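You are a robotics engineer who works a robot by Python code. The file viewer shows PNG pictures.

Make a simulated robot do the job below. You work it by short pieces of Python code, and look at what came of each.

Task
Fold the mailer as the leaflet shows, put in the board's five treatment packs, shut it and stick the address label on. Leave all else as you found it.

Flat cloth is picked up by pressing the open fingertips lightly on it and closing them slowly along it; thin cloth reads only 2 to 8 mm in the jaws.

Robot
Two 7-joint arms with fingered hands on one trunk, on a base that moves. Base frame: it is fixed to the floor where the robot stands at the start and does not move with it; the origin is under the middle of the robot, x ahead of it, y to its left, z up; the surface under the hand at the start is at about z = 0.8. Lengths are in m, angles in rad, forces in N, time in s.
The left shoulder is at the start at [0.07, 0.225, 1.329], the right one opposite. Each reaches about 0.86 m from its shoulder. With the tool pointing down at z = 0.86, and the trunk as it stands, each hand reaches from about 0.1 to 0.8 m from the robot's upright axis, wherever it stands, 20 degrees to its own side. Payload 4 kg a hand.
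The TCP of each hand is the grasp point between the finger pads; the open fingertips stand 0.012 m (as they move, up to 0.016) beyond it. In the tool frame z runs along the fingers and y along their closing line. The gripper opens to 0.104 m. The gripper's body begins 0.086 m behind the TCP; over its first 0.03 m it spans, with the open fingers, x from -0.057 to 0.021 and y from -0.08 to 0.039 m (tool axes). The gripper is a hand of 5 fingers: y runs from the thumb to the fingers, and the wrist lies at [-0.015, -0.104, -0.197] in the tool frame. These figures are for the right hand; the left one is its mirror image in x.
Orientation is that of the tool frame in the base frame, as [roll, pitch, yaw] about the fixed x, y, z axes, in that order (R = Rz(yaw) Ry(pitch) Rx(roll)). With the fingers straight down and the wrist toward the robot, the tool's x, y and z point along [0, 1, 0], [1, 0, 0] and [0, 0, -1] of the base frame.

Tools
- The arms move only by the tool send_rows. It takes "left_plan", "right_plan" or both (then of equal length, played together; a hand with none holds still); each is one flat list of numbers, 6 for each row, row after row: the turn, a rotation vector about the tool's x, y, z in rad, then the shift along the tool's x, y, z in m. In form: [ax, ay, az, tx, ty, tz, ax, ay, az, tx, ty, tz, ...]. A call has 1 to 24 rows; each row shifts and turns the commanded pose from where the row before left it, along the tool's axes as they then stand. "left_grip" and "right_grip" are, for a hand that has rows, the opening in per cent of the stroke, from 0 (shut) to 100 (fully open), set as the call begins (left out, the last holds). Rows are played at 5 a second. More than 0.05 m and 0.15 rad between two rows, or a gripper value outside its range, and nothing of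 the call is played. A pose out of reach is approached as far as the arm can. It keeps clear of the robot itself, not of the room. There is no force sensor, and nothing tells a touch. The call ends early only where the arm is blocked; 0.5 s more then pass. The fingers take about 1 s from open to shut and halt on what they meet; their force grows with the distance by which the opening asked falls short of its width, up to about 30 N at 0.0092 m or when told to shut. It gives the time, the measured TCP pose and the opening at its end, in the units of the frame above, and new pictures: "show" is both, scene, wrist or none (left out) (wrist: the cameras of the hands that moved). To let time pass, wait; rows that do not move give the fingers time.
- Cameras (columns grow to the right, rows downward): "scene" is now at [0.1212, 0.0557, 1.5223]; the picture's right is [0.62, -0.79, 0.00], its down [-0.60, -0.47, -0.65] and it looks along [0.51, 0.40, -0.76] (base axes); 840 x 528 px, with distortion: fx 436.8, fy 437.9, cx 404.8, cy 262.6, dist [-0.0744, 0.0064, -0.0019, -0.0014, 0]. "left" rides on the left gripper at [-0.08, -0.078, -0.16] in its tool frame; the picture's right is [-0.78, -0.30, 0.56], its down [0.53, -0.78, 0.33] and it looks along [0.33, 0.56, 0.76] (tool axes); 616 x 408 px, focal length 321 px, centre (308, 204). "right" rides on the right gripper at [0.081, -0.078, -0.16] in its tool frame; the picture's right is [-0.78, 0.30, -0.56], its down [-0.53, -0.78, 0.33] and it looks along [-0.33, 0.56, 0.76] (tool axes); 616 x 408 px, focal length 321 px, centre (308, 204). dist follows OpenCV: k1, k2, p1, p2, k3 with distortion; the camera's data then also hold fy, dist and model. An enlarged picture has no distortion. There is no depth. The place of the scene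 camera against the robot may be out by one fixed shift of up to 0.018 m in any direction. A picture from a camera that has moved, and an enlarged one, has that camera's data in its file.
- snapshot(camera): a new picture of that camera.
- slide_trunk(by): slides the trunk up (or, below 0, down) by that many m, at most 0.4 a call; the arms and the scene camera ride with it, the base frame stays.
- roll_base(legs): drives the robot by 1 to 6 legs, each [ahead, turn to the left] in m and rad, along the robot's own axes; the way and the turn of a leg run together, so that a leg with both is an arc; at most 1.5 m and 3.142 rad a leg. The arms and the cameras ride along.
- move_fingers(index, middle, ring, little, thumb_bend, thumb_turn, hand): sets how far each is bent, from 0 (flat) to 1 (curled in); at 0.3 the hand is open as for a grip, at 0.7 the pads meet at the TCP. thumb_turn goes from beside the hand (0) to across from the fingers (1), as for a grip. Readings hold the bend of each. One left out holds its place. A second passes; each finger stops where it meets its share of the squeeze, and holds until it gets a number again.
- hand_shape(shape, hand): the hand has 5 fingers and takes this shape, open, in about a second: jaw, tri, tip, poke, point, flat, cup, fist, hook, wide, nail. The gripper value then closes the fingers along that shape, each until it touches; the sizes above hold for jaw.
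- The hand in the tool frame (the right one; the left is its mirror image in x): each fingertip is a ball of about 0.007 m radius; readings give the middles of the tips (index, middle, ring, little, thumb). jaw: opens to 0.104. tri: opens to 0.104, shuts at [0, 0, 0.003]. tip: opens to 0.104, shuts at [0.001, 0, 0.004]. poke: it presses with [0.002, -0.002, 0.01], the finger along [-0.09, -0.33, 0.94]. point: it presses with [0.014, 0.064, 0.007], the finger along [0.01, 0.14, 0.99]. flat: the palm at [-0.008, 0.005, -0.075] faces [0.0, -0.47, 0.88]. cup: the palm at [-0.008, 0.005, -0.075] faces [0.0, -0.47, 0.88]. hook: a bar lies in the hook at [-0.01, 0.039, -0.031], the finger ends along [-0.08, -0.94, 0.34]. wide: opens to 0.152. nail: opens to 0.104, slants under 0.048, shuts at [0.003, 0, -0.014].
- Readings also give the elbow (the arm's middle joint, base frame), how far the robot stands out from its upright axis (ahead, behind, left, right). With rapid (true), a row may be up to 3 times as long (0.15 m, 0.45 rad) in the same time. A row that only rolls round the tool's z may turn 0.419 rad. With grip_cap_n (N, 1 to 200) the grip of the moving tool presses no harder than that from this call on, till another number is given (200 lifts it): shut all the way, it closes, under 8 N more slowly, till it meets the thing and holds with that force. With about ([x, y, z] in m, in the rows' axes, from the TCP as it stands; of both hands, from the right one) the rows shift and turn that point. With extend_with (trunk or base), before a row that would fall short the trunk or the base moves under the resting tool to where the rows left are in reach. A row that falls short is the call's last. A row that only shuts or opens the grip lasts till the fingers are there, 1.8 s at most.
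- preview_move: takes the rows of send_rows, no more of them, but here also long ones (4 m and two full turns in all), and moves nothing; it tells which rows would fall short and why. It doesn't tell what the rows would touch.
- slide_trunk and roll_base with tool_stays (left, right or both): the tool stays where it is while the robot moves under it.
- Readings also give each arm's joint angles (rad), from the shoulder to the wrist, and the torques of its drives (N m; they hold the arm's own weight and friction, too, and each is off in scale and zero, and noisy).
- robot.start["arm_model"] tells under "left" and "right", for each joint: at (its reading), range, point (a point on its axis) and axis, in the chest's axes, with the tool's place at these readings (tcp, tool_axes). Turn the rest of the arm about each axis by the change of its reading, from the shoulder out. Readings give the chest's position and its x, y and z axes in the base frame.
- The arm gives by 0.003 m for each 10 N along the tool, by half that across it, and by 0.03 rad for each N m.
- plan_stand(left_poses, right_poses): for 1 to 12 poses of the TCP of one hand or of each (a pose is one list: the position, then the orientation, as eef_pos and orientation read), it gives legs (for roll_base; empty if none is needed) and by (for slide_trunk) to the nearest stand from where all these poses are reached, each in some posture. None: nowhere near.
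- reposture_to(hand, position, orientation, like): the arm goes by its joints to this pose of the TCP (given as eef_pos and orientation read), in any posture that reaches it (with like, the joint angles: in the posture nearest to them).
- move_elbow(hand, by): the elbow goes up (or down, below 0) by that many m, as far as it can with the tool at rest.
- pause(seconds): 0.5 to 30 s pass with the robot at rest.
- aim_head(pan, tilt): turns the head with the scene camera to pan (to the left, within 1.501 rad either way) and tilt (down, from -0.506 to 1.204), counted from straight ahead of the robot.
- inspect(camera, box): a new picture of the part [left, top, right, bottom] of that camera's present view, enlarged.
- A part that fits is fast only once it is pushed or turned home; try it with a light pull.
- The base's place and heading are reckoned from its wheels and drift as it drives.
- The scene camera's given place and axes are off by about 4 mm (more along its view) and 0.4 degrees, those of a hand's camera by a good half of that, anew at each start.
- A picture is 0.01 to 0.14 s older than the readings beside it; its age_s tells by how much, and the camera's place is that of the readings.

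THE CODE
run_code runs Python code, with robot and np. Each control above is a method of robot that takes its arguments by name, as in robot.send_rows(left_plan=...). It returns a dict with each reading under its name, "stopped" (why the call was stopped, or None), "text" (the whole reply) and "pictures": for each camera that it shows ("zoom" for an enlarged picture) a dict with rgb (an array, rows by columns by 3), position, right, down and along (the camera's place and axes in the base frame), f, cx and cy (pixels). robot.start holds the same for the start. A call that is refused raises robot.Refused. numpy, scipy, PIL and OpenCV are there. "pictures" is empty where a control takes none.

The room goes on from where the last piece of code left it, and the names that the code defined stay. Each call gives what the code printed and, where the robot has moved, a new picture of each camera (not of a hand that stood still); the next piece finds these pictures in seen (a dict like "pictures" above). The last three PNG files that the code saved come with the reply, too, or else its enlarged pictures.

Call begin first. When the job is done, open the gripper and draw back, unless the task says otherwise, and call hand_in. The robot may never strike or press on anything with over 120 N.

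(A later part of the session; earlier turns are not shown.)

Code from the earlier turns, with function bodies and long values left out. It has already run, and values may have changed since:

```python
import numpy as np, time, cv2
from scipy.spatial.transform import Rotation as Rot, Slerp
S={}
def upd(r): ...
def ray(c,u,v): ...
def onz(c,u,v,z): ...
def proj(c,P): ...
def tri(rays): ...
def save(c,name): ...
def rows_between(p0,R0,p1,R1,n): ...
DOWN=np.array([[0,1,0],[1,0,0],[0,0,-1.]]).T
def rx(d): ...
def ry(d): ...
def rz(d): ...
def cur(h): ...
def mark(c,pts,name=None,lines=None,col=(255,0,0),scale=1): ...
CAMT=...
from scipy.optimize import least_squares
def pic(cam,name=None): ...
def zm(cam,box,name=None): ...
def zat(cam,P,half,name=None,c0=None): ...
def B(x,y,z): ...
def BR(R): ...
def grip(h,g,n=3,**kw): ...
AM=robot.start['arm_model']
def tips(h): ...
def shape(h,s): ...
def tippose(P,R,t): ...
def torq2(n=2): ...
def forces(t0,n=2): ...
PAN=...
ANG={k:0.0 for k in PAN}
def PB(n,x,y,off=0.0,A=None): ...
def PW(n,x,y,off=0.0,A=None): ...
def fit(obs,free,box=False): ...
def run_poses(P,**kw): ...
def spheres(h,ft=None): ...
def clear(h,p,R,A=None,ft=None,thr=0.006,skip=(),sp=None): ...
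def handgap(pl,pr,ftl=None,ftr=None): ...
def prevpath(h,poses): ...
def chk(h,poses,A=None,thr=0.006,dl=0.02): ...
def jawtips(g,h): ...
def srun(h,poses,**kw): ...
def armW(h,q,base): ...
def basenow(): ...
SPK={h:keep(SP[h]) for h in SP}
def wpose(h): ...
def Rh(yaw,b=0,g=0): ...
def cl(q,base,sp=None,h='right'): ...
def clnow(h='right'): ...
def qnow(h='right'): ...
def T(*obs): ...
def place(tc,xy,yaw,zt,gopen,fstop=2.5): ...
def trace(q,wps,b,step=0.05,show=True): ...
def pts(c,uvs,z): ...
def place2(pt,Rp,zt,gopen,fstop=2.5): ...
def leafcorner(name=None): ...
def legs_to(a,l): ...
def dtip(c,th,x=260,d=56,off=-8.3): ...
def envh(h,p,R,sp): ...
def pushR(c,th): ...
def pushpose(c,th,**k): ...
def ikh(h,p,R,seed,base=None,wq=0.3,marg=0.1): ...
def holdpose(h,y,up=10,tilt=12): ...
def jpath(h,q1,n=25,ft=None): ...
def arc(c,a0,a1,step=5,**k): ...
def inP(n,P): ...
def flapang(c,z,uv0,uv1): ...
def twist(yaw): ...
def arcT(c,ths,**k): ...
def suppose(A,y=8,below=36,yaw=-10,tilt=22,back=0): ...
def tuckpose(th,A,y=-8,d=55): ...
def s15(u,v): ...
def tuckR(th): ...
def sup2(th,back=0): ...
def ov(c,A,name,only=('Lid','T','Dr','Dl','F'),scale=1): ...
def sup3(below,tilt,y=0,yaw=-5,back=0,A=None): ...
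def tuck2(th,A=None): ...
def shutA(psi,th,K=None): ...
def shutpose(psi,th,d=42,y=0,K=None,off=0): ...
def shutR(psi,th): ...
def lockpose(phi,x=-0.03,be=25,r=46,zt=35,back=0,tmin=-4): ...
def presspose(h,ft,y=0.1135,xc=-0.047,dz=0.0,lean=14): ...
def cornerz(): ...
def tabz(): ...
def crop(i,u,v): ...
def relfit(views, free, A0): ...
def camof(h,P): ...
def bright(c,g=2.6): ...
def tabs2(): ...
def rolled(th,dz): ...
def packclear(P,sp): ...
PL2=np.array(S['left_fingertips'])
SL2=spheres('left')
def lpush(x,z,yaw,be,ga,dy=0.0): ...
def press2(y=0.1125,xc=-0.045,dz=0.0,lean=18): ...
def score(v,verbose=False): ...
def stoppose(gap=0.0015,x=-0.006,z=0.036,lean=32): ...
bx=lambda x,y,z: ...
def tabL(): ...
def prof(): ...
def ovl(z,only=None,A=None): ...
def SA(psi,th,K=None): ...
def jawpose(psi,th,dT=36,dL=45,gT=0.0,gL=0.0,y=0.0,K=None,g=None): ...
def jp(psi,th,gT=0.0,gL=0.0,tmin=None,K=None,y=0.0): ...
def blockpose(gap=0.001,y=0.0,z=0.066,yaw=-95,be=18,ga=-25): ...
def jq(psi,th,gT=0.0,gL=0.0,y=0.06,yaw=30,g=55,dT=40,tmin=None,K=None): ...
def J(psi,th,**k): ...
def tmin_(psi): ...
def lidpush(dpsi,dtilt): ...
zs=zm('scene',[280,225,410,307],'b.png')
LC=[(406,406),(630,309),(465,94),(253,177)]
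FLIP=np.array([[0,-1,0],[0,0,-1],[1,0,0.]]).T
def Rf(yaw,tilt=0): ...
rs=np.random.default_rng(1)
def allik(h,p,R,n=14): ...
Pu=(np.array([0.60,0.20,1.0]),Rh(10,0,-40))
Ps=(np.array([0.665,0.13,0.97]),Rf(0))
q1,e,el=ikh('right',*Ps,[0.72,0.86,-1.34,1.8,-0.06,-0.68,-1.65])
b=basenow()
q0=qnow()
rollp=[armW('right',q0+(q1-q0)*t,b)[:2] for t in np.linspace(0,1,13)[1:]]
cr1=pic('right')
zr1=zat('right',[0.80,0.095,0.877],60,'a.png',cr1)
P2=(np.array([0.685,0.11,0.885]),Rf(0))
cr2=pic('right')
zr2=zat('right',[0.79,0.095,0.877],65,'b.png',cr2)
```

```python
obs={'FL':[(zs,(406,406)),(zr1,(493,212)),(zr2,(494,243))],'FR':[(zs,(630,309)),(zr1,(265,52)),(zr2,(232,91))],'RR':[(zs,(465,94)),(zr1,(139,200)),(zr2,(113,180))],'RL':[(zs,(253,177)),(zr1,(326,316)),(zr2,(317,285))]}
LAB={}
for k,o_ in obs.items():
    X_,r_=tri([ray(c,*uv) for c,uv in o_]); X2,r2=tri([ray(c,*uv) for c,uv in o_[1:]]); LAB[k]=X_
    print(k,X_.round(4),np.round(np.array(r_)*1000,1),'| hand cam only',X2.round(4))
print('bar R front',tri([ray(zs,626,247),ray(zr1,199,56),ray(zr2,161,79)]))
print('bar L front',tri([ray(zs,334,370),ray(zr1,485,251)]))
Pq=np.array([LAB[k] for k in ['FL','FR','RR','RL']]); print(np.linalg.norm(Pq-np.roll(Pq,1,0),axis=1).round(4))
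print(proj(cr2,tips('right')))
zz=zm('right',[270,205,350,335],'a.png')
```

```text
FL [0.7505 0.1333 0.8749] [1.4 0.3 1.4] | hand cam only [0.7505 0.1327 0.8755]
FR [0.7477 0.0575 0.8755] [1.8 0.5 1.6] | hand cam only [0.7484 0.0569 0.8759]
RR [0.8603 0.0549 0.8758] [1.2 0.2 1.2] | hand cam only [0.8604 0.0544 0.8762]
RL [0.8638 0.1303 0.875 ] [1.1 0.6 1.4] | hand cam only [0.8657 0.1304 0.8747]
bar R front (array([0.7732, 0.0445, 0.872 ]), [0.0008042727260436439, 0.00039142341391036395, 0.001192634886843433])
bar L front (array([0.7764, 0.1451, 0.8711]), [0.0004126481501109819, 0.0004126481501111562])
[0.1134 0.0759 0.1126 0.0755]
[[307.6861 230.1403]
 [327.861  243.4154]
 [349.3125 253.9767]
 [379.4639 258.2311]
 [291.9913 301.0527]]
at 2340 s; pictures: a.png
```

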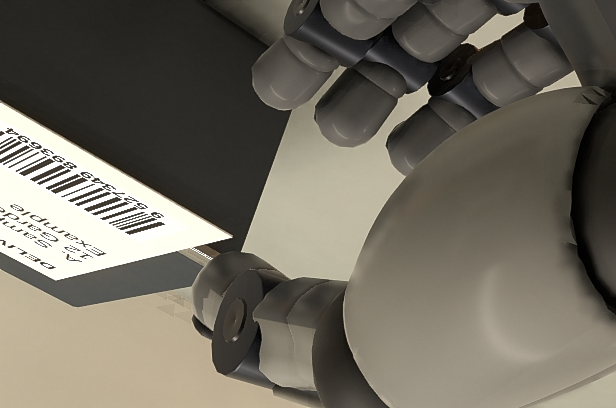

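```python
srun('right',[(np.array([0.675,0.11,0.925]),Rf(0))],dl=0.015)
shape('right','tri'); print(S['right_fingertips'],S['right_bend'])
for g in [30,10,0]:
    grip('right',g,6,grip_cap_n=12); print(g,S['right_gripper_width'],S['right_fingertips'],S['right_bend'])
zm('right',[260,170,440,330],'a.png')
```

```text
right at [0.6748 0.11   0.9259] err [-0.1744  0.047   0.9   ] mm rot [ 0.1 -0.2  0.1] w 0.03
[[0.0091, 0.0586, 0.0024], [-0.0092, 0.0597, 0.0043], [-0.0249, -0.008, -0.0511], [-0.0362, -0.0097, -0.0572], [-0.0002, -0.0594, 0.0024]] [0.31, 0.3, 0.92, 0.93, 0.35, 0.98]
30 0.0314 [[0.009, 0.0223, 0.0037], [-0.0092, 0.0228, 0.0036], [-0.0254, -0.0067, -0.0563], [-0.0359, -0.0077, -0.0624], [0.0005, -0.0232, 0.0036]] [0.58, 0.58, 0.95, 0.96, 0.58, 1.0]
10 0.011 [[0.0093, 0.0117, 0.0038], [-0.0087, 0.0116, 0.0042], [-0.025, -0.0067, -0.0546], [-0.0365, -0.0075, -0.0615], [0.001, -0.0132, 0.0033]] [0.66, 0.66, 0.95, 0.96, 0.66, 1.0]
0 0.0 [[0.0095, 0.0026, 0.0043], [-0.0084, 0.0023, 0.0035], [-0.0248, -0.0064, -0.064], [-0.0362, -0.0058, -0.07], [0.0007, -0.0039, 0.0026]] [0.7, 0.71, 1.0, 1.0, 0.7, 1.0]
at 2349 s; pictures: scene, right, a.png
```

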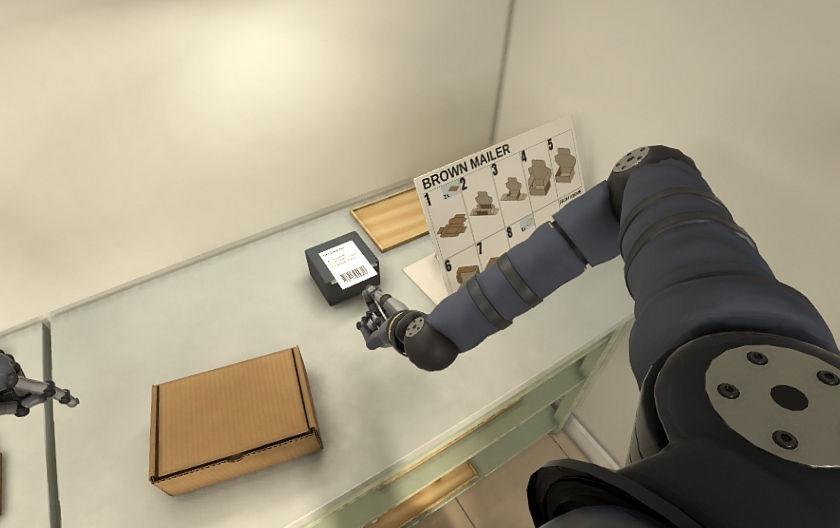

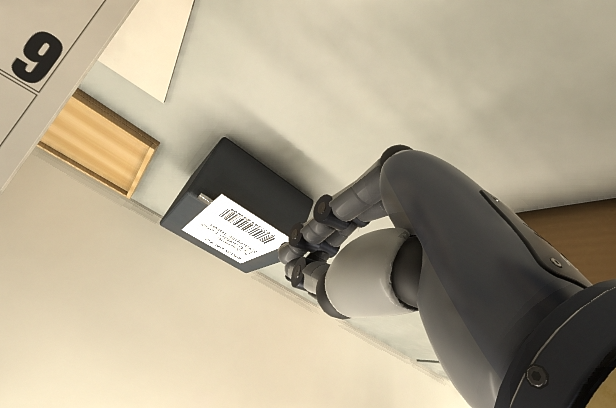

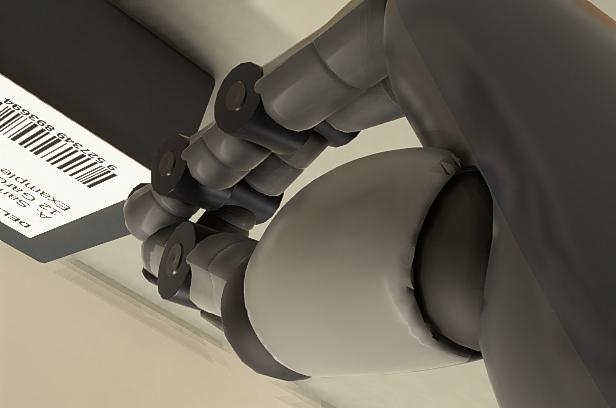

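```python
grip('right',0,2)
TRI=np.array([[0.0093,0.0075,0.004],[-0.0087,0.0075,0.004],[-0.025,-0.0067,-0.058],[-0.0365,-0.0075,-0.065],[0.001,-0.008,0.003]])
grip('right',26,6)
c=pic('scene')
za=zm('scene',[130,440,230,503]); zb=zm('scene',[265,405,365,468]); zc=zm('scene',[125,360,225,423]); zd=zm('scene',[255,325,355,388])
save(np.vstack([np.hstack([ovl(zc,['Lid','Ol','K']),ovl(zd,['Lid','Or','K'])]),np.hstack([ovl(za,['Lid','Ol','F']),ovl(zb,['Lid','Or','F'])])]),'a.png')
```

```text
at 2352 s; pictures: scene, right, a.png
```

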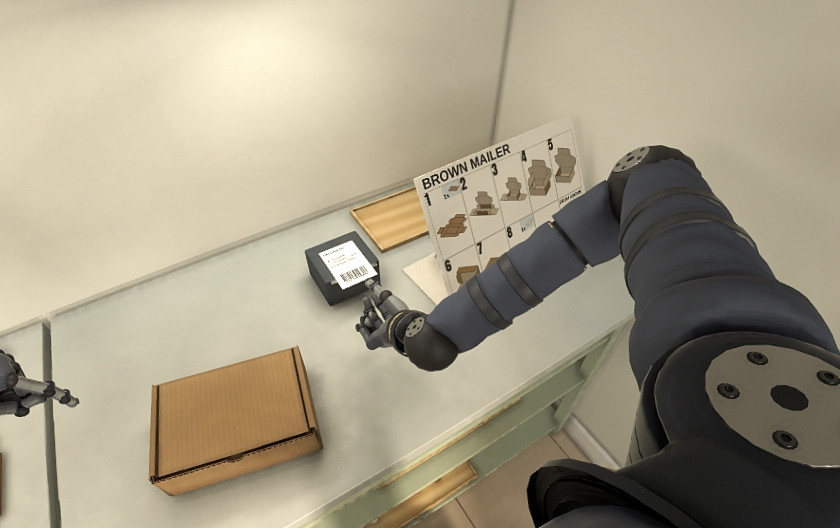

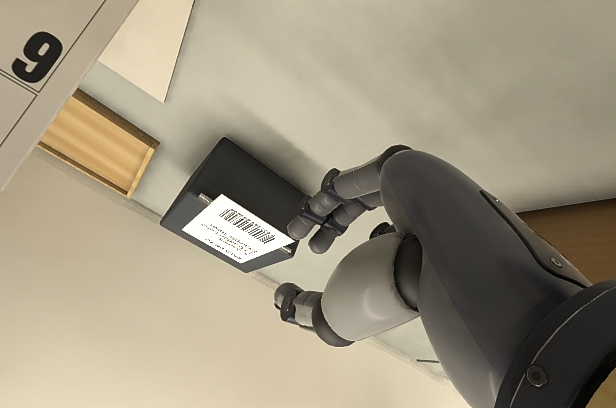

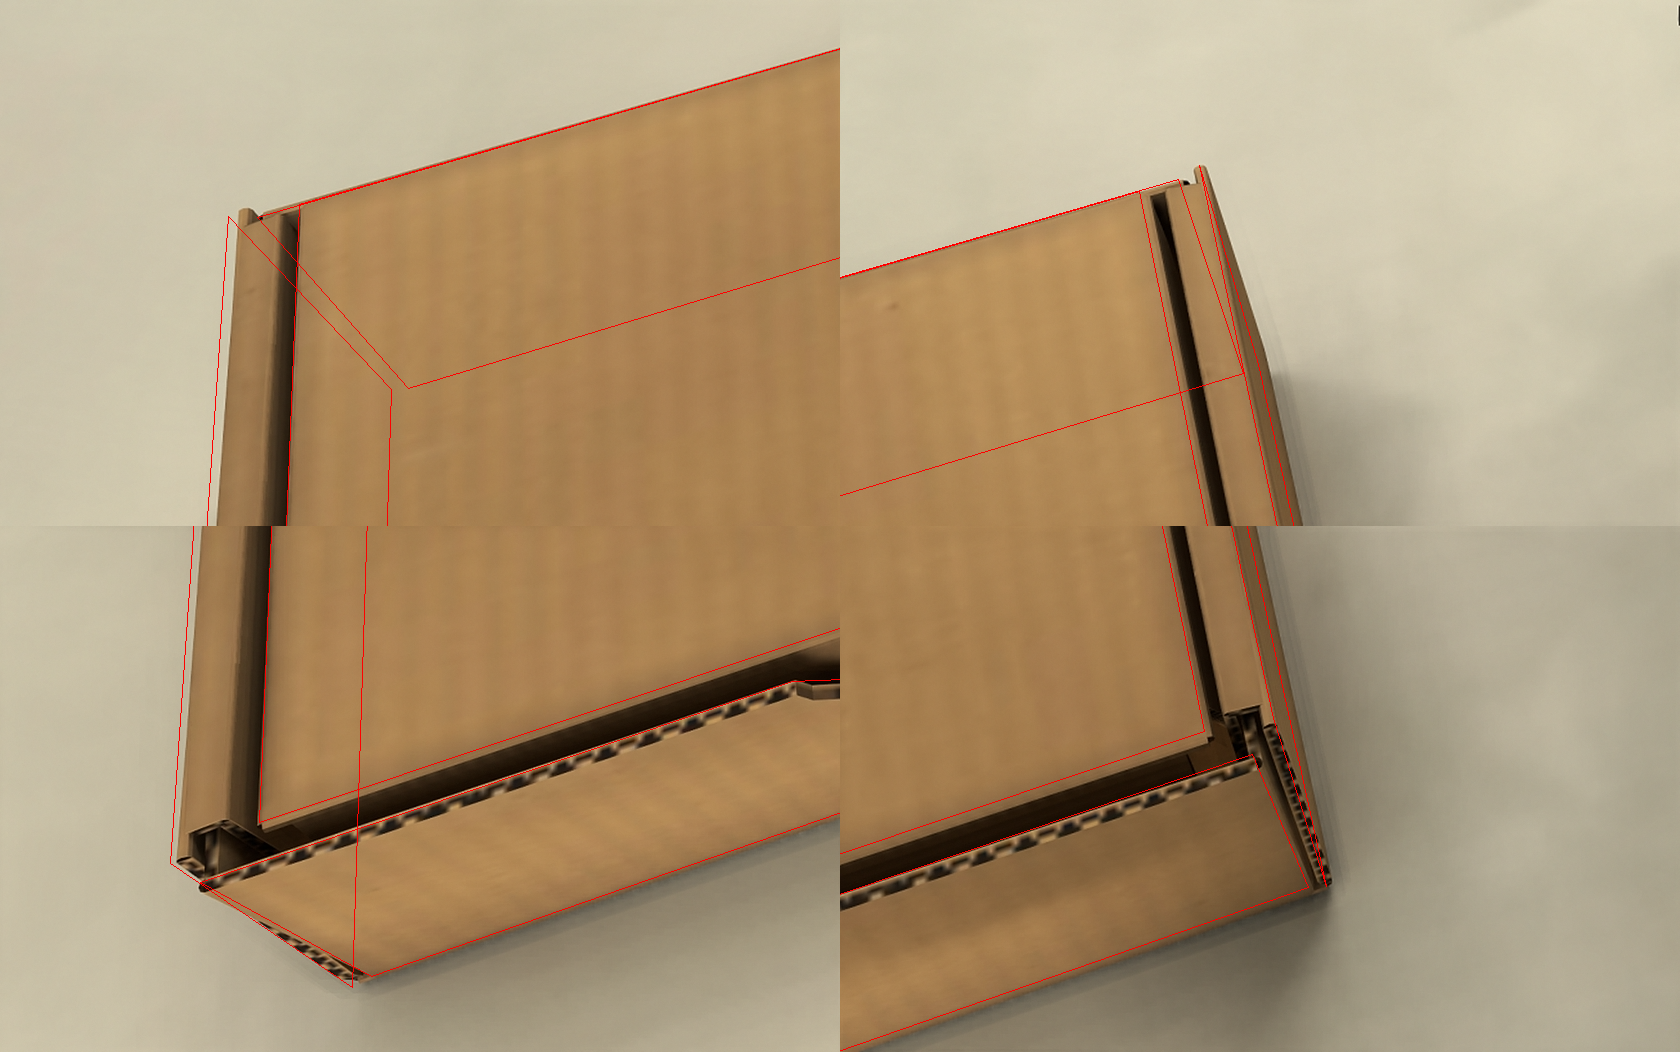

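```python
fit([(zc,'Ol',(77.5,197),(245,211)),(zd,'Or',(77.5,-197),(1200-840,168)),(za,'Ol',(-77.5,197),(184,860-526)),(zb,'Or',(-77.5,-197),(1268-840,728-526)),(za,'F',(-154,115),(204,887-526)),(zb,'F',(-154,-115),(1258-840,762-526)),(za,'Lid',(303,107),(260,828-526)),(zb,'Lid',(303,-107),(1211-840,741-526)),(za,'Ol',(-77.5,118.5),(352,979-526)),(zb,'Or',(-77.5,-118.5),(1328-840,882-526))],['F','Ol','Or'],box=True)
ANG.update(Ol=89.5,Or=89.5)
ZL=lambda x: PB('Lid',153.5+(76.5-x),0,-1)[2]
print(ZL(56),ZL(0),ZL(-56))
def laypose(tau,dz=0.0,rear=np.array([0,0,0.1065]),yaw=0.0,dx=0.0,dy=0.0):
    R=BR(ry(tau)@rz(yaw)@FLIP); return tippose(B(0.0565+dx,-0.020+dy,ZL(56)+0.0005+dz),R,rear)
def lpress(x=0.046,y=-0.020,dz=0.0,yaw=-70,be=8,ga=-8):
    R=BR(rz(yaw)@ry(ga)@rx(-be)@DOWN); return tippose(B(x,y,ZL(x*1000)+0.0075+dz),R,PL2[0])
q=np.array([0.3,0.02,-0.95,1.8,-0.29,-1.75,-1.99])
TRO=TRI.copy(); TRO[:2,1]+=0.004; TRO[4,1]-=0.004
for tau in [16,20,24,28]:
    P=laypose(tau); qq,e,el=ikh('right',*P,q)
    print(tau,list(clear('right',*P,ft=TRO,thr=0.012).items())[:4],qq.round(2),round(e,4),handgap(lpress(),P,PL2,TRI))
for v in [(-70,8,-8),(-80,10,-10),(-90,10,-15)]:
    P=lpress(0.046,-0.02,0,*v); qq,e,el=ikh('left',*P,qnow('left')); print(v,qq.round(2),round(e,4),el.round(2),list(clear('left',*P,sp=SL2,thr=0.02).items())[:5],handgap(P,laypose(22),PL2,TRI))
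```

```text
{'F': np.float64(85.0), 'Ol': np.float64(90.4), 'Or': np.float64(90.0)} {'c': array([0.6274, 0.3916, 0.8   ]), 'yaw': np.float64(-13.419604644424034)} res [0.1 0.3 0.4 0.5 0.3 0.3 1.1 1.3 1.5 1.5]
0.07846302988466416 0.07699712077942328 0.0755312116741824
16 [('F:mid1', -8), ('F:mid2', -7), ('F:idx1', -2), ('T:mid2', -2)] [ 0.23  0.01 -0.97  1.78 -0.42 -1.68 -1.98] 0.0 (65, 'th2', 'midT')
20 [('F:mid1', 0), ('F:mid2', 1), ('T:mid2', 7), ('Lid:mid2', 7)] [ 0.28  0.   -0.95  1.8  -0.32 -1.75 -2.  ] 0.0 (63, 'th2', 'midT')
24 [('F:mid1', 10), ('F:mid2', 11)] [ 0.38  0.04 -0.99  1.81 -0.14 -1.82 -1.93] 0.0 (61, 'th2', 'midT')
28 [] [ 1.06  0.23 -1.63  1.81  0.63 -1.67 -1.26] 0.0 (59, 'th2', 'midT')
(-70, 8, -8) [ 0.84  0.23 -0.86  0.94 -1.63  1.23  1.99] 0.0 [0.42 0.68 1.09] [('Lid:idxT', 0), ('Lid:idx3', 7), ('Lid:idx2', 16), ('Lid:mid1', 19), ('Lid:mid2', 20)] (62, 'th2', 'midT')
(-80, 10, -10) [ 1.    0.07 -0.91  0.51 -1.5   1.38  1.65] 0.0 [0.45 0.63 1.13] [('Lid:idxT', 0), ('Lid:idx3', 7), ('Lid:mid1', 16), ('Lid:idx2', 16), ('Lid:mid2', 17)] (72, 'th2', 'midT')
(-90, 10, -15) [ 1.1  -0.08 -0.75  0.13 -1.6   1.52  1.32] 0.0176 [0.47 0.58 1.16] [('Lid:idxT', 0), ('Lid:idx3', 7), ('Lid:mid1', 11), ('K:mid1', 11), ('Lid:mid2', 12)] (74, 'idx2', 'thT')
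at 2352 s; pictures: none, as the robot has not moved
```

```python
RY=12.0
Rg=Rf(-1.4+RY); fm=(LAB['FL']+LAB['FR'])/2; ax=rz(-1.4)@np.array([1.,0,0])
PG=tippose(fm+ax*0.010+[0,0,-0.0003],Rg,[0,0,0.0035]); print(PG[0])
SPK['right']=spheres('right')[:2]
q,e,el=ikh('right',*PG,qnow(),wq=1); print(q.round(2),cl(q,basenow()))
way=[(PG[0]-ax*0.045,Rg),(PG[0]-ax*0.02,Rg)]
print(chk('right',way+[PG],thr=0.02))
srun('right',way,dl=0.01); print(clnow()[0])
srun('right',[PG],dl=0.004)
print(tips('right')[[0,1,4]].round(4),clnow()[0])
zm('right',[230,190,380,320],'a.png'); zat('scene',PG[0],25,'b.png'); zat('left',PG[0],25,'c.png')
```

```text
[0.7557 0.0945 0.8749]
[ 1.14  0.89 -2.01  1.51 -0.31 -0.52 -1.13] {'leaf': 49, 'strut': 100, 'wall': 292, 'rwall': 347, 'shelf': 403, 'brk': 572, 'disp': -8}
clear right {} | every row is in reach
99
right at [0.7367 0.0963 0.875 ] err [1.0431 1.3148 0.091 ] mm rot [ 0.2 -0.1  0.1] w 0.0261
{'leaf': 65, 'strut': 116, 'wall': 311, 'rwall': 345, 'shelf': 398, 'brk': 566, 'disp': 1}
right at [0.7555 0.0963 0.8751] err [-0.1542  1.8496  0.191 ] mm rot [ 0.1 -0.   0.1] w 0.0261
[[0.7607 0.0881 0.8547]
 [0.7579 0.1055 0.8554]
 [0.7583 0.0968 0.8962]] {'leaf': 47, 'strut': 99, 'wall': 291, 'rwall': 354, 'shelf': 390, 'brk': 563, 'disp': -8}
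at 2356 s; pictures: scene, right, a.png, b.png, c.png
```

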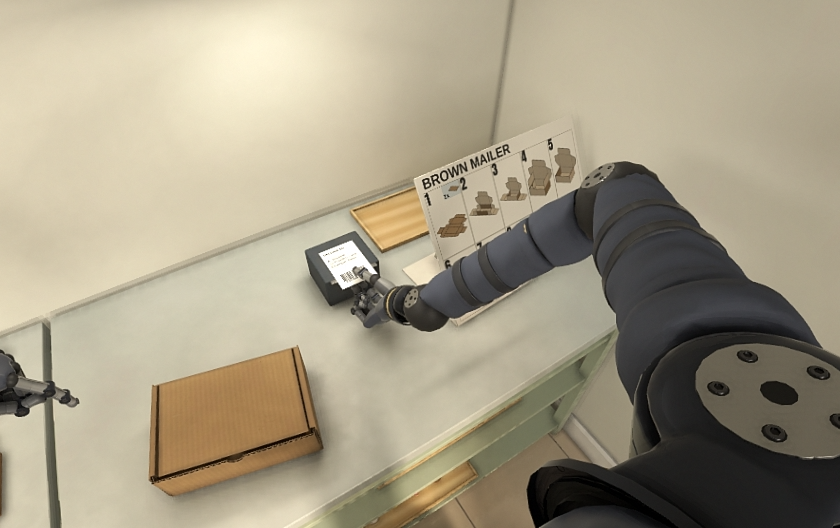

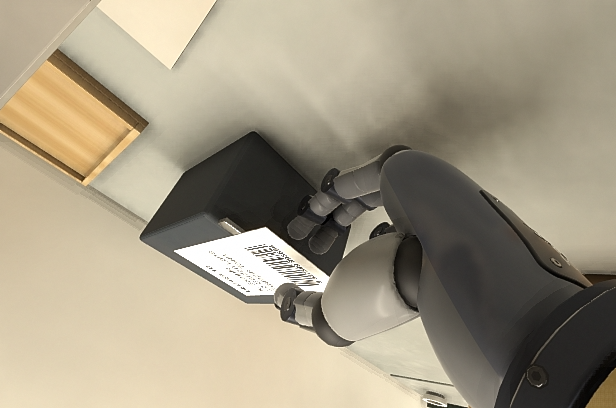

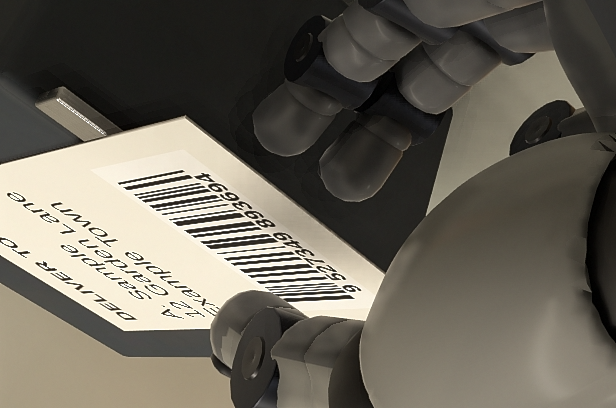

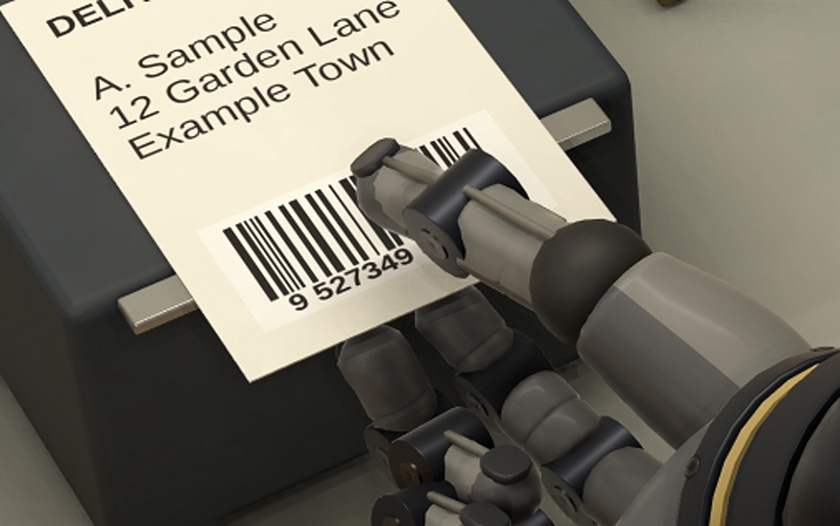

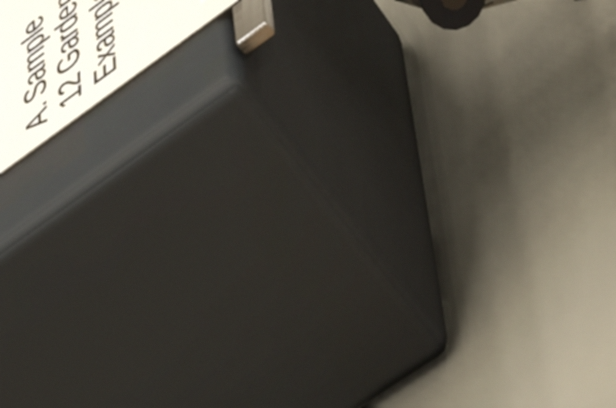

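```python
PG=(PG[0]+ax*0.001+[0,-0.001,0],Rg)
run_poses({'right':rows_between(*cur('right'),*PG,4)},grips={'right':7},grip_cap_n=12)
a=zm('right',[230,190,380,320])['rgb']; a2=zat('scene',PG[0],25)['rgb']
t0=torq2(1)
grip('right',0,6,grip_cap_n=12)
print(S['right_gripper_width'],S['right_fingertips'],tips('right')[[0,1,4]].round(4),forces(t0,1)['right'])
b=zm('right',[230,190,380,320])['rgb']; b2=zat('scene',PG[0],25)['rgb']
save(np.hstack([a,b]),'a.png'); save(np.hstack([a2,b2]),'b.png')
```

```text
right at [0.7572 0.0943 0.8742] err [ 0.5481  0.8534 -0.709 ] mm rot [ 0.1 -0.   0. ] w 0.0073
0.0003 [[0.0087, 0.0054, 0.0024], [-0.0094, 0.0057, 0.0023], [-0.0244, -0.0065, -0.0635], [-0.037, -0.0056, -0.0701], [-0.0002, -0.0056, 0.0017]] [[0.7624 0.0869 0.8697]
 [0.7589 0.1046 0.8694]
 [0.76   0.0954 0.8807]] [ 3.4 -0.2  0.2]
at 2360 s; pictures: scene, right, a.png, b.png
```

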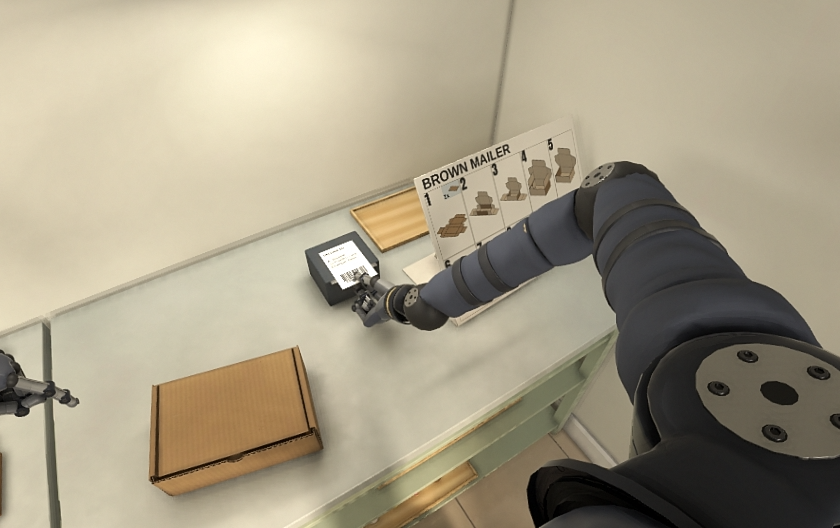

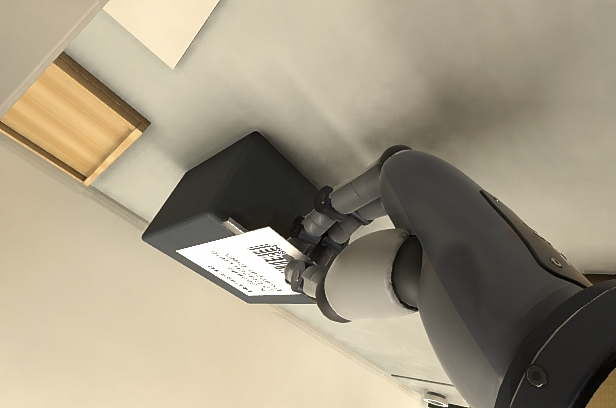

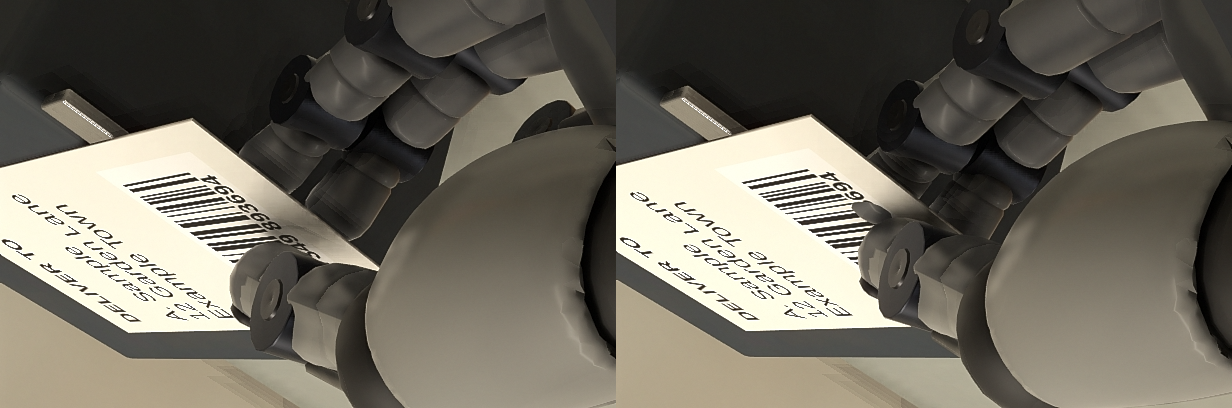

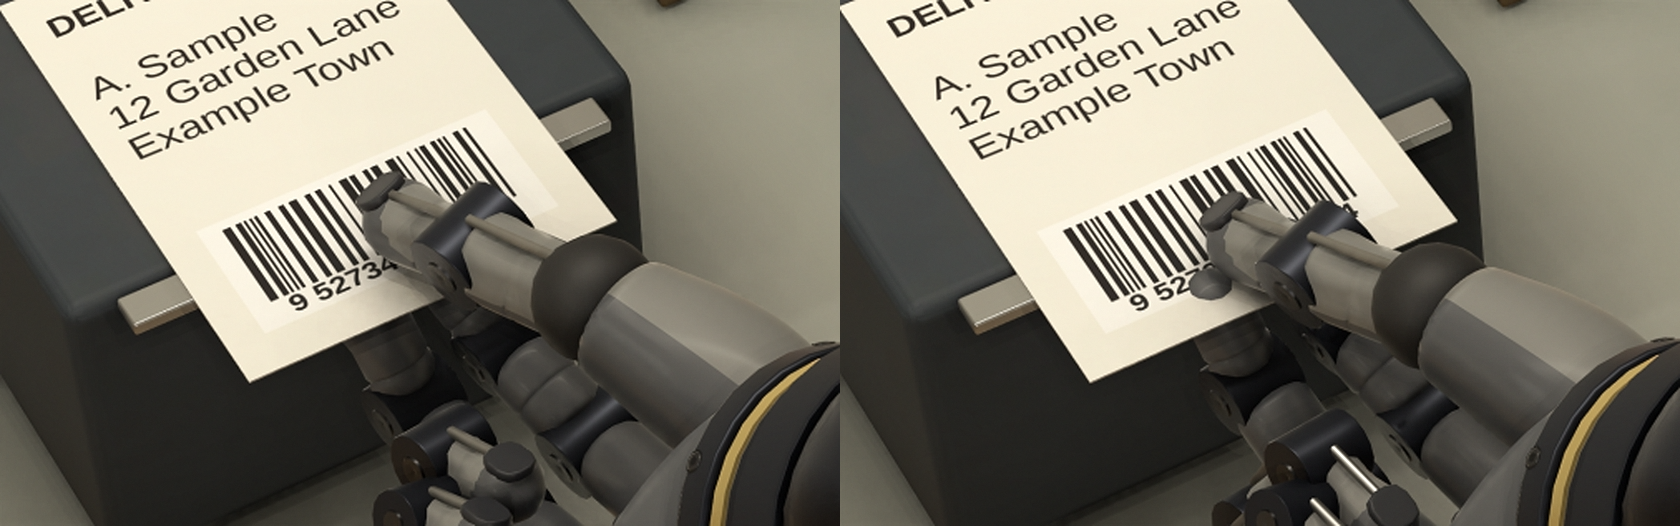

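```python
t0=torq2(1); ims=[]
for d,h_ in [(0.003,0.0015),(0.008,0.005)]:
    srun('right',[(PG[0]-ax*d+[0,0,h_],Rg)],dl=0.0012,verbose=False)
    print(d,wpose('right')[0],forces(t0,1)['right'],S['right_fingertips'][0],S['right_fingertips'][4])
    ims.append(zm('scene',[285,228,405,303])['rgb'])
save(np.hstack(ims),'b.png'); zm('right',[130,170,380,335],'a.png')
```

```text
0.003 [0.7543 0.0945 0.8764] [-0.9  0.4 -1.8] [0.0081, 0.0056, 0.0026] [-0.0006, -0.0049, 0.0026]
0.008 [0.7492 0.0961 0.8803] [-2.2  0.1 -0.7] [0.0089, 0.0056, 0.0045] [-0.0003, -0.0059, 0.0016]
at 2365 s; pictures: scene, right, b.png, a.png
```

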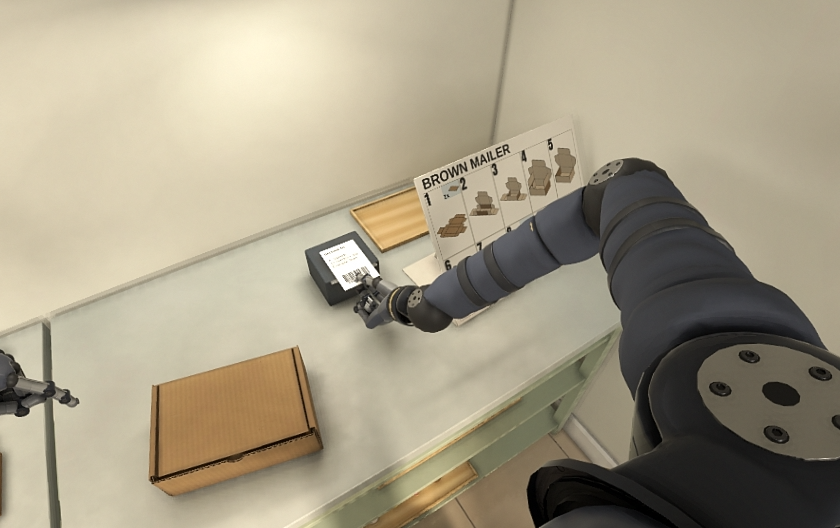

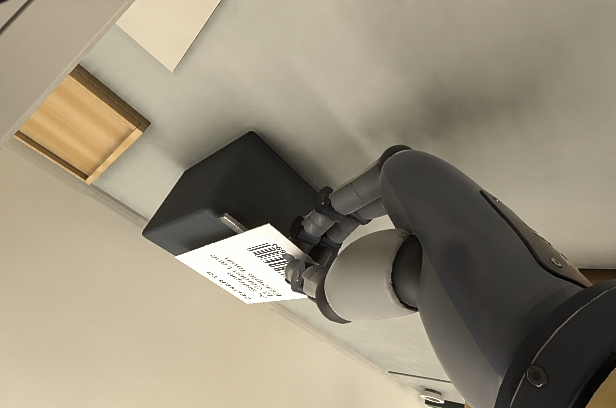

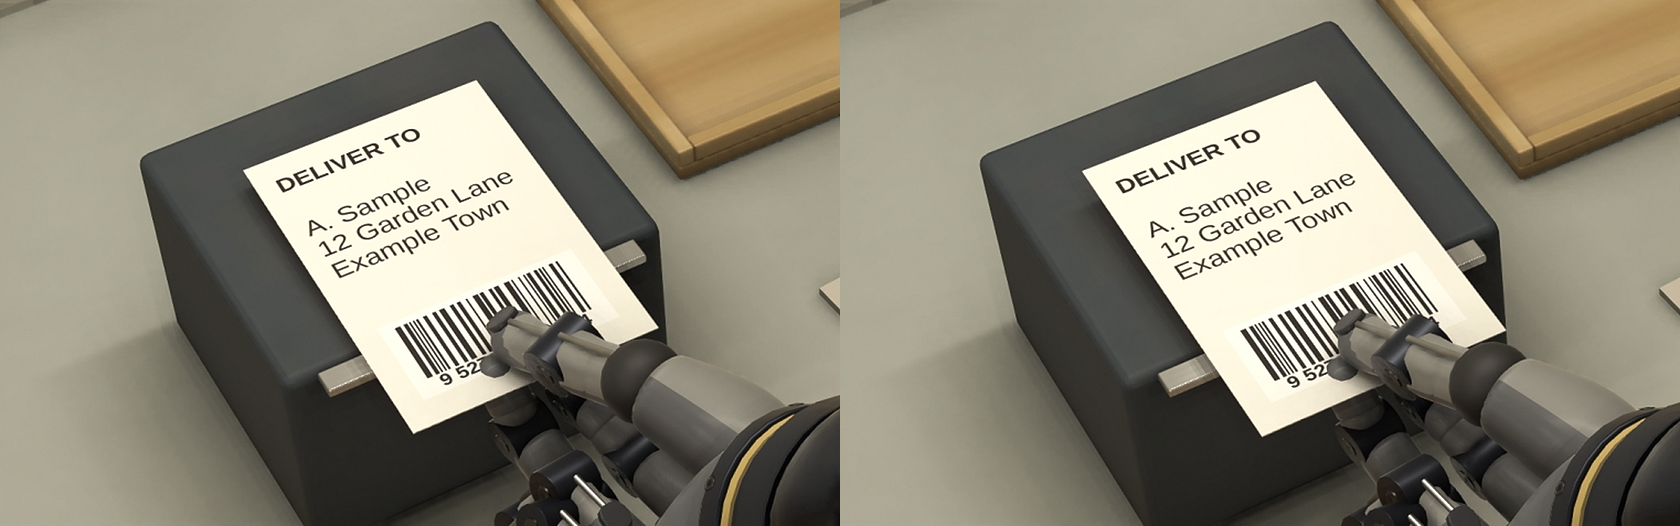

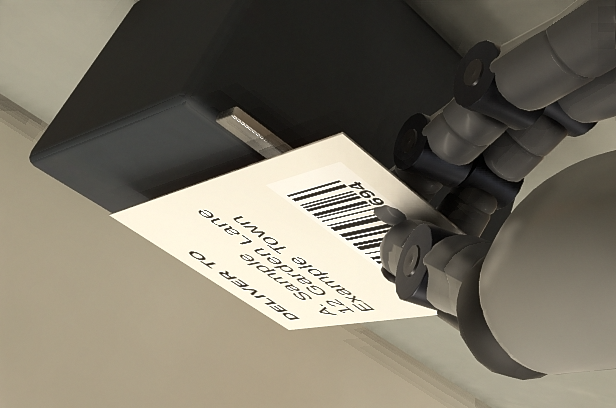

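```python
way=[(PG[0]-ax*0.03+[0,0,0.04],Rg),(np.array([0.68,0.16,0.955]),Rg),(np.array([0.64,0.27,0.965]),Rf(5,8))]
print(chk('right',way,thr=0.02))
srun('right',way,dl=0.01,da=0.05); print(clnow())
upd(robot.aim_head(pan=-0.1,tilt=0.95))
c=pic('scene'); cr=pic('right'); p,R=wpose('right'); ctr=p+R@rz(0)@np.array([0,0,0.05])
zs2=zat('scene',ctr,45,'a.png',c); zr3=zm('right',[150,195,350,328],'b.png')
```

```text
clear right {} | every row is in reach
99
right at [0.6405 0.2707 0.9655] err [0.5122 0.7075 0.5   ] mm rot [ 0.1  0.2 -0. ] w 0.0
({'leaf': 262, 'strut': 288, 'wall': 408, 'rwall': 417, 'shelf': 332, 'brk': 545, 'disp': 157}, array([ 0.47 , -0.011,  1.23 ]), array([ 1.37,  0.63, -2.06,  2.1 ,  0.25, -1.29, -1.25]), np.float64(1.296))
at 2373 s; pictures: scene, right, a.png, b.png
```

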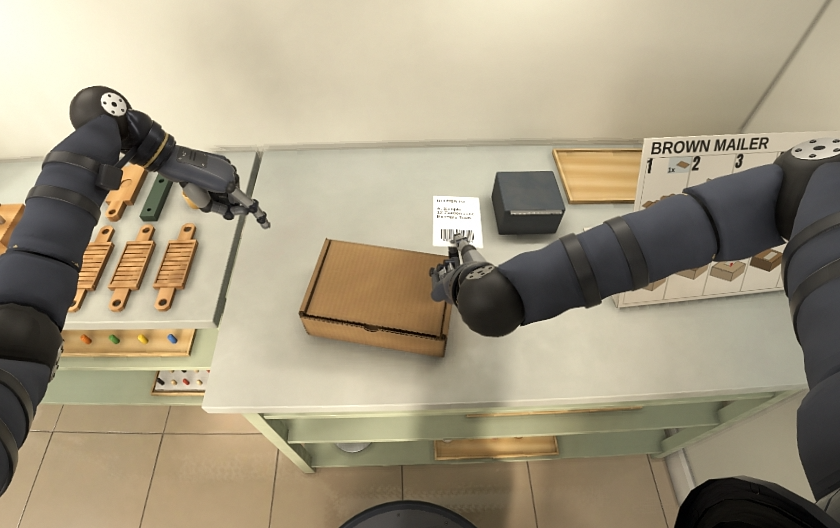

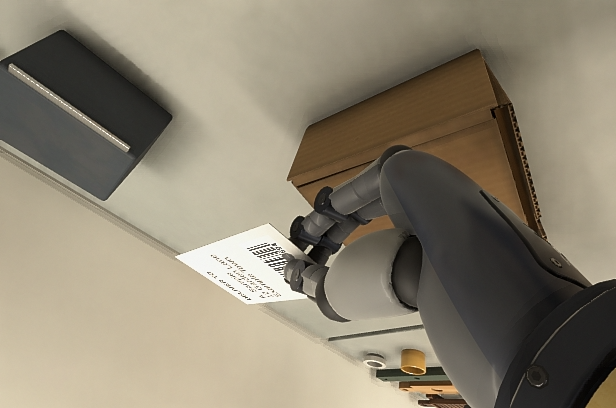

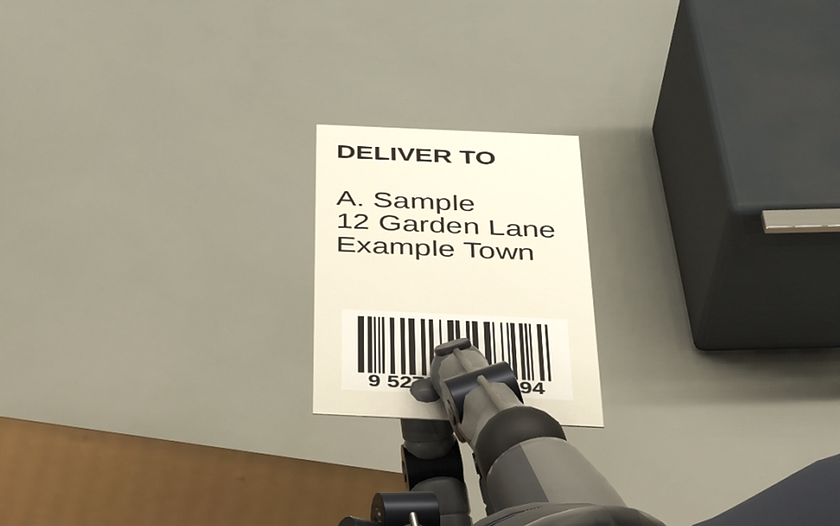

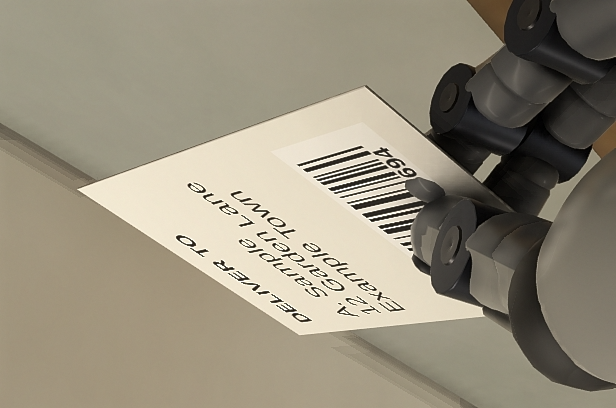

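```python
LL,LW=0.1130,0.0757
LCN={'FL':(-LL/2,LW/2,0),'FR':(-LL/2,-LW/2,0),'RR':(LL/2,-LW/2,0),'RL':(LL/2,LW/2,0)}
def labfit(ob,c0,R0):
    def f(x):
        Rl=Rot.from_rotvec(x[3:]).as_matrix()@R0; out=[]
        for c,k,uv in ob:
            p_,d_=ray(c,*uv); out+=list(np.cross(c0+x[:3]+Rl@np.array(LCN[k])-p_,d_)*1000)
        return out
    s=least_squares(f,np.zeros(6),x_scale=[.01]*3+[.1]*3); print('res',np.linalg.norm(np.reshape(s.fun,(-1,3)),axis=1).round(1))
    return c0+s.x[:3],Rot.from_rotvec(s.x[3:]).as_matrix()@R0
p,R=wpose('right')
cl0,Rl0=labfit([(zs2,'FL',(313,413)),(zs2,'FR',(604,427)),(zs2,'RR',(579,136)),(zs2,'RL',(317,125)),(zr3,'FR',(365,86)),(zr3,'RR',(78,189)),(zr3,'RL',(300,335))],p+R@[0,0,0.05],rz(-7))
LT=(R.T@(cl0-p),R.T@Rl0); print(LT[0]*1000,LT[1].round(3))
def lay(tau,dz=0.0,dx=0.0,dy=0.0,dyaw=0.0):
    Rl=BR(rz(dyaw)@ry(tau)); rear=B(LL/2+dx,-0.020+dy,ZL(56)+0.0006+dz); c_=rear-Rl@np.array([LL/2,0,0])
    Rt=Rl@LT[1].T; return (c_-Rt@LT[0],Rt)
FTR=np.array(S['right_fingertips']); TRO=FTR.copy(); TRO[:2,1]+=0.006; TRO[4,1]-=0.006
q=qnow()
for tau in [18,20,22,24]:
    P=lay(tau); qq,e,el=ikh('right',*P,q)
    print(tau,P[0].round(3),list(clear('right',*P,ft=FTR,thr=0.012).items())[:2],list(clear('right',*P,ft=TRO,thr=0.012).items())[:2],qq.round(2),round(e,4),handgap(lpress(),P,PL2,FTR))
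print(prevpath('right',[lay(15,0.05),lay(21,0.02),lay(21)]))
```

```text
res [1.  1.3 1.6 1.3 2.3 1.3 1.6]
[ 9.6407 -1.008  48.6284] [[ 0.189 -0.982  0.017]
 [-0.067 -0.03  -0.997]
 [ 0.98   0.187 -0.071]]
18 [0.58  0.383 0.914] [('F:mid1', 5), ('F:mid2', 6)] [('F:mid1', 1), ('F:mid2', 2)] [ 1.13  0.28 -1.83  1.9   0.5  -1.5  -1.23] 0.0 (64, 'th2', 'midT')
20 [0.582 0.382 0.917] [('F:mid1', 10), ('F:mid2', 11)] [('F:mid1', 5), ('F:mid2', 6)] [ 1.16  0.28 -1.82  1.9   0.56 -1.48 -1.23] 0.0 (63, 'th2', 'midT')
22 [0.583 0.382 0.921] [] [('F:mid1', 10), ('F:mid2', 11)] [ 1.18  0.29 -1.82  1.91  0.61 -1.46 -1.25] 0.0 (62, 'th2', 'midT')
24 [0.584 0.382 0.924] [] [] [ 1.2   0.3  -1.81  1.91  0.67 -1.44 -1.26] 0.0 (62, 'th2', 'midT')
every row is in reach
at 2373 s; pictures: scene
```

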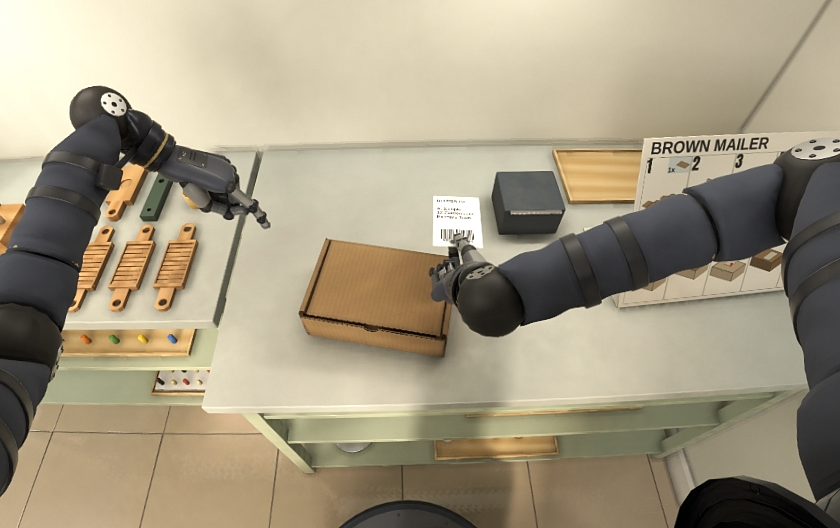

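```python
way=[lay(14,0.06),lay(21,0.03),lay(21,0.012)]
m=chk('right',way,thr=0.02)
srun('right',way,dl=0.01,da=0.05); print(clnow())
wl=[lpress(0.05,0.07,0.06,-72,8,-8),lpress(0.055,0.02,0.04,-72,8,-8)]
m=chk('left',wl,thr=0.02); print(handgap(wl[-1],wpose('right'),PL2,FTR))
srun('left',wl,dl=0.015)
c=pic('scene'); cL=pic('left')
tgt=[B(sx*LL/2,-0.020+sy*LW/2,ZL(sx*56.5)) for sx,sy in [(-1,1),(-1,-1),(1,-1),(1,1),(-1,1)]]
def labnow():
    p,R=wpose('right'); return [p+R@(LT[0]+LT[1]@np.array(LCN[k])) for k in ['FL','FR','RR','RL','FL']]
lid=[PW('Lid',*v,-1) for v in PAN['Lid'][3]+PAN['Lid'][3][:1]]
zs3=zat('scene',B(0,-0.01,0.085),62,None,c); mark(zs3,None,'a.png',[tgt,labnow(),lid])
mark(cL,None,'b.png',[tgt,labnow(),lid],scale=2)
```

```text
clear right {} | every row is in reach
right at [0.5826 0.3817 0.9321] err [ 0.2935 -0.5097  0.8964] mm rot [ 0.  -0.1 -0. ] w 0.0
({'leaf': 242, 'strut': 282, 'wall': 466, 'rwall': 524, 'shelf': 331, 'brk': 602, 'disp': 266}, array([0.495, 0.101, 1.186]), array([ 1.23,  0.28, -1.85,  1.93,  0.63, -1.46, -1.2 ]), np.float64(1.296))
clear left {} | every row is in reach
(86, 'idxT', 'thT')
left at [0.694  0.4623 0.9154] err [-0.7851  0.4671  0.6913] mm rot [0.1 0.1 0.2] w 0.028
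at 2381 s; pictures: scene, right, left, a.png, b.png
```

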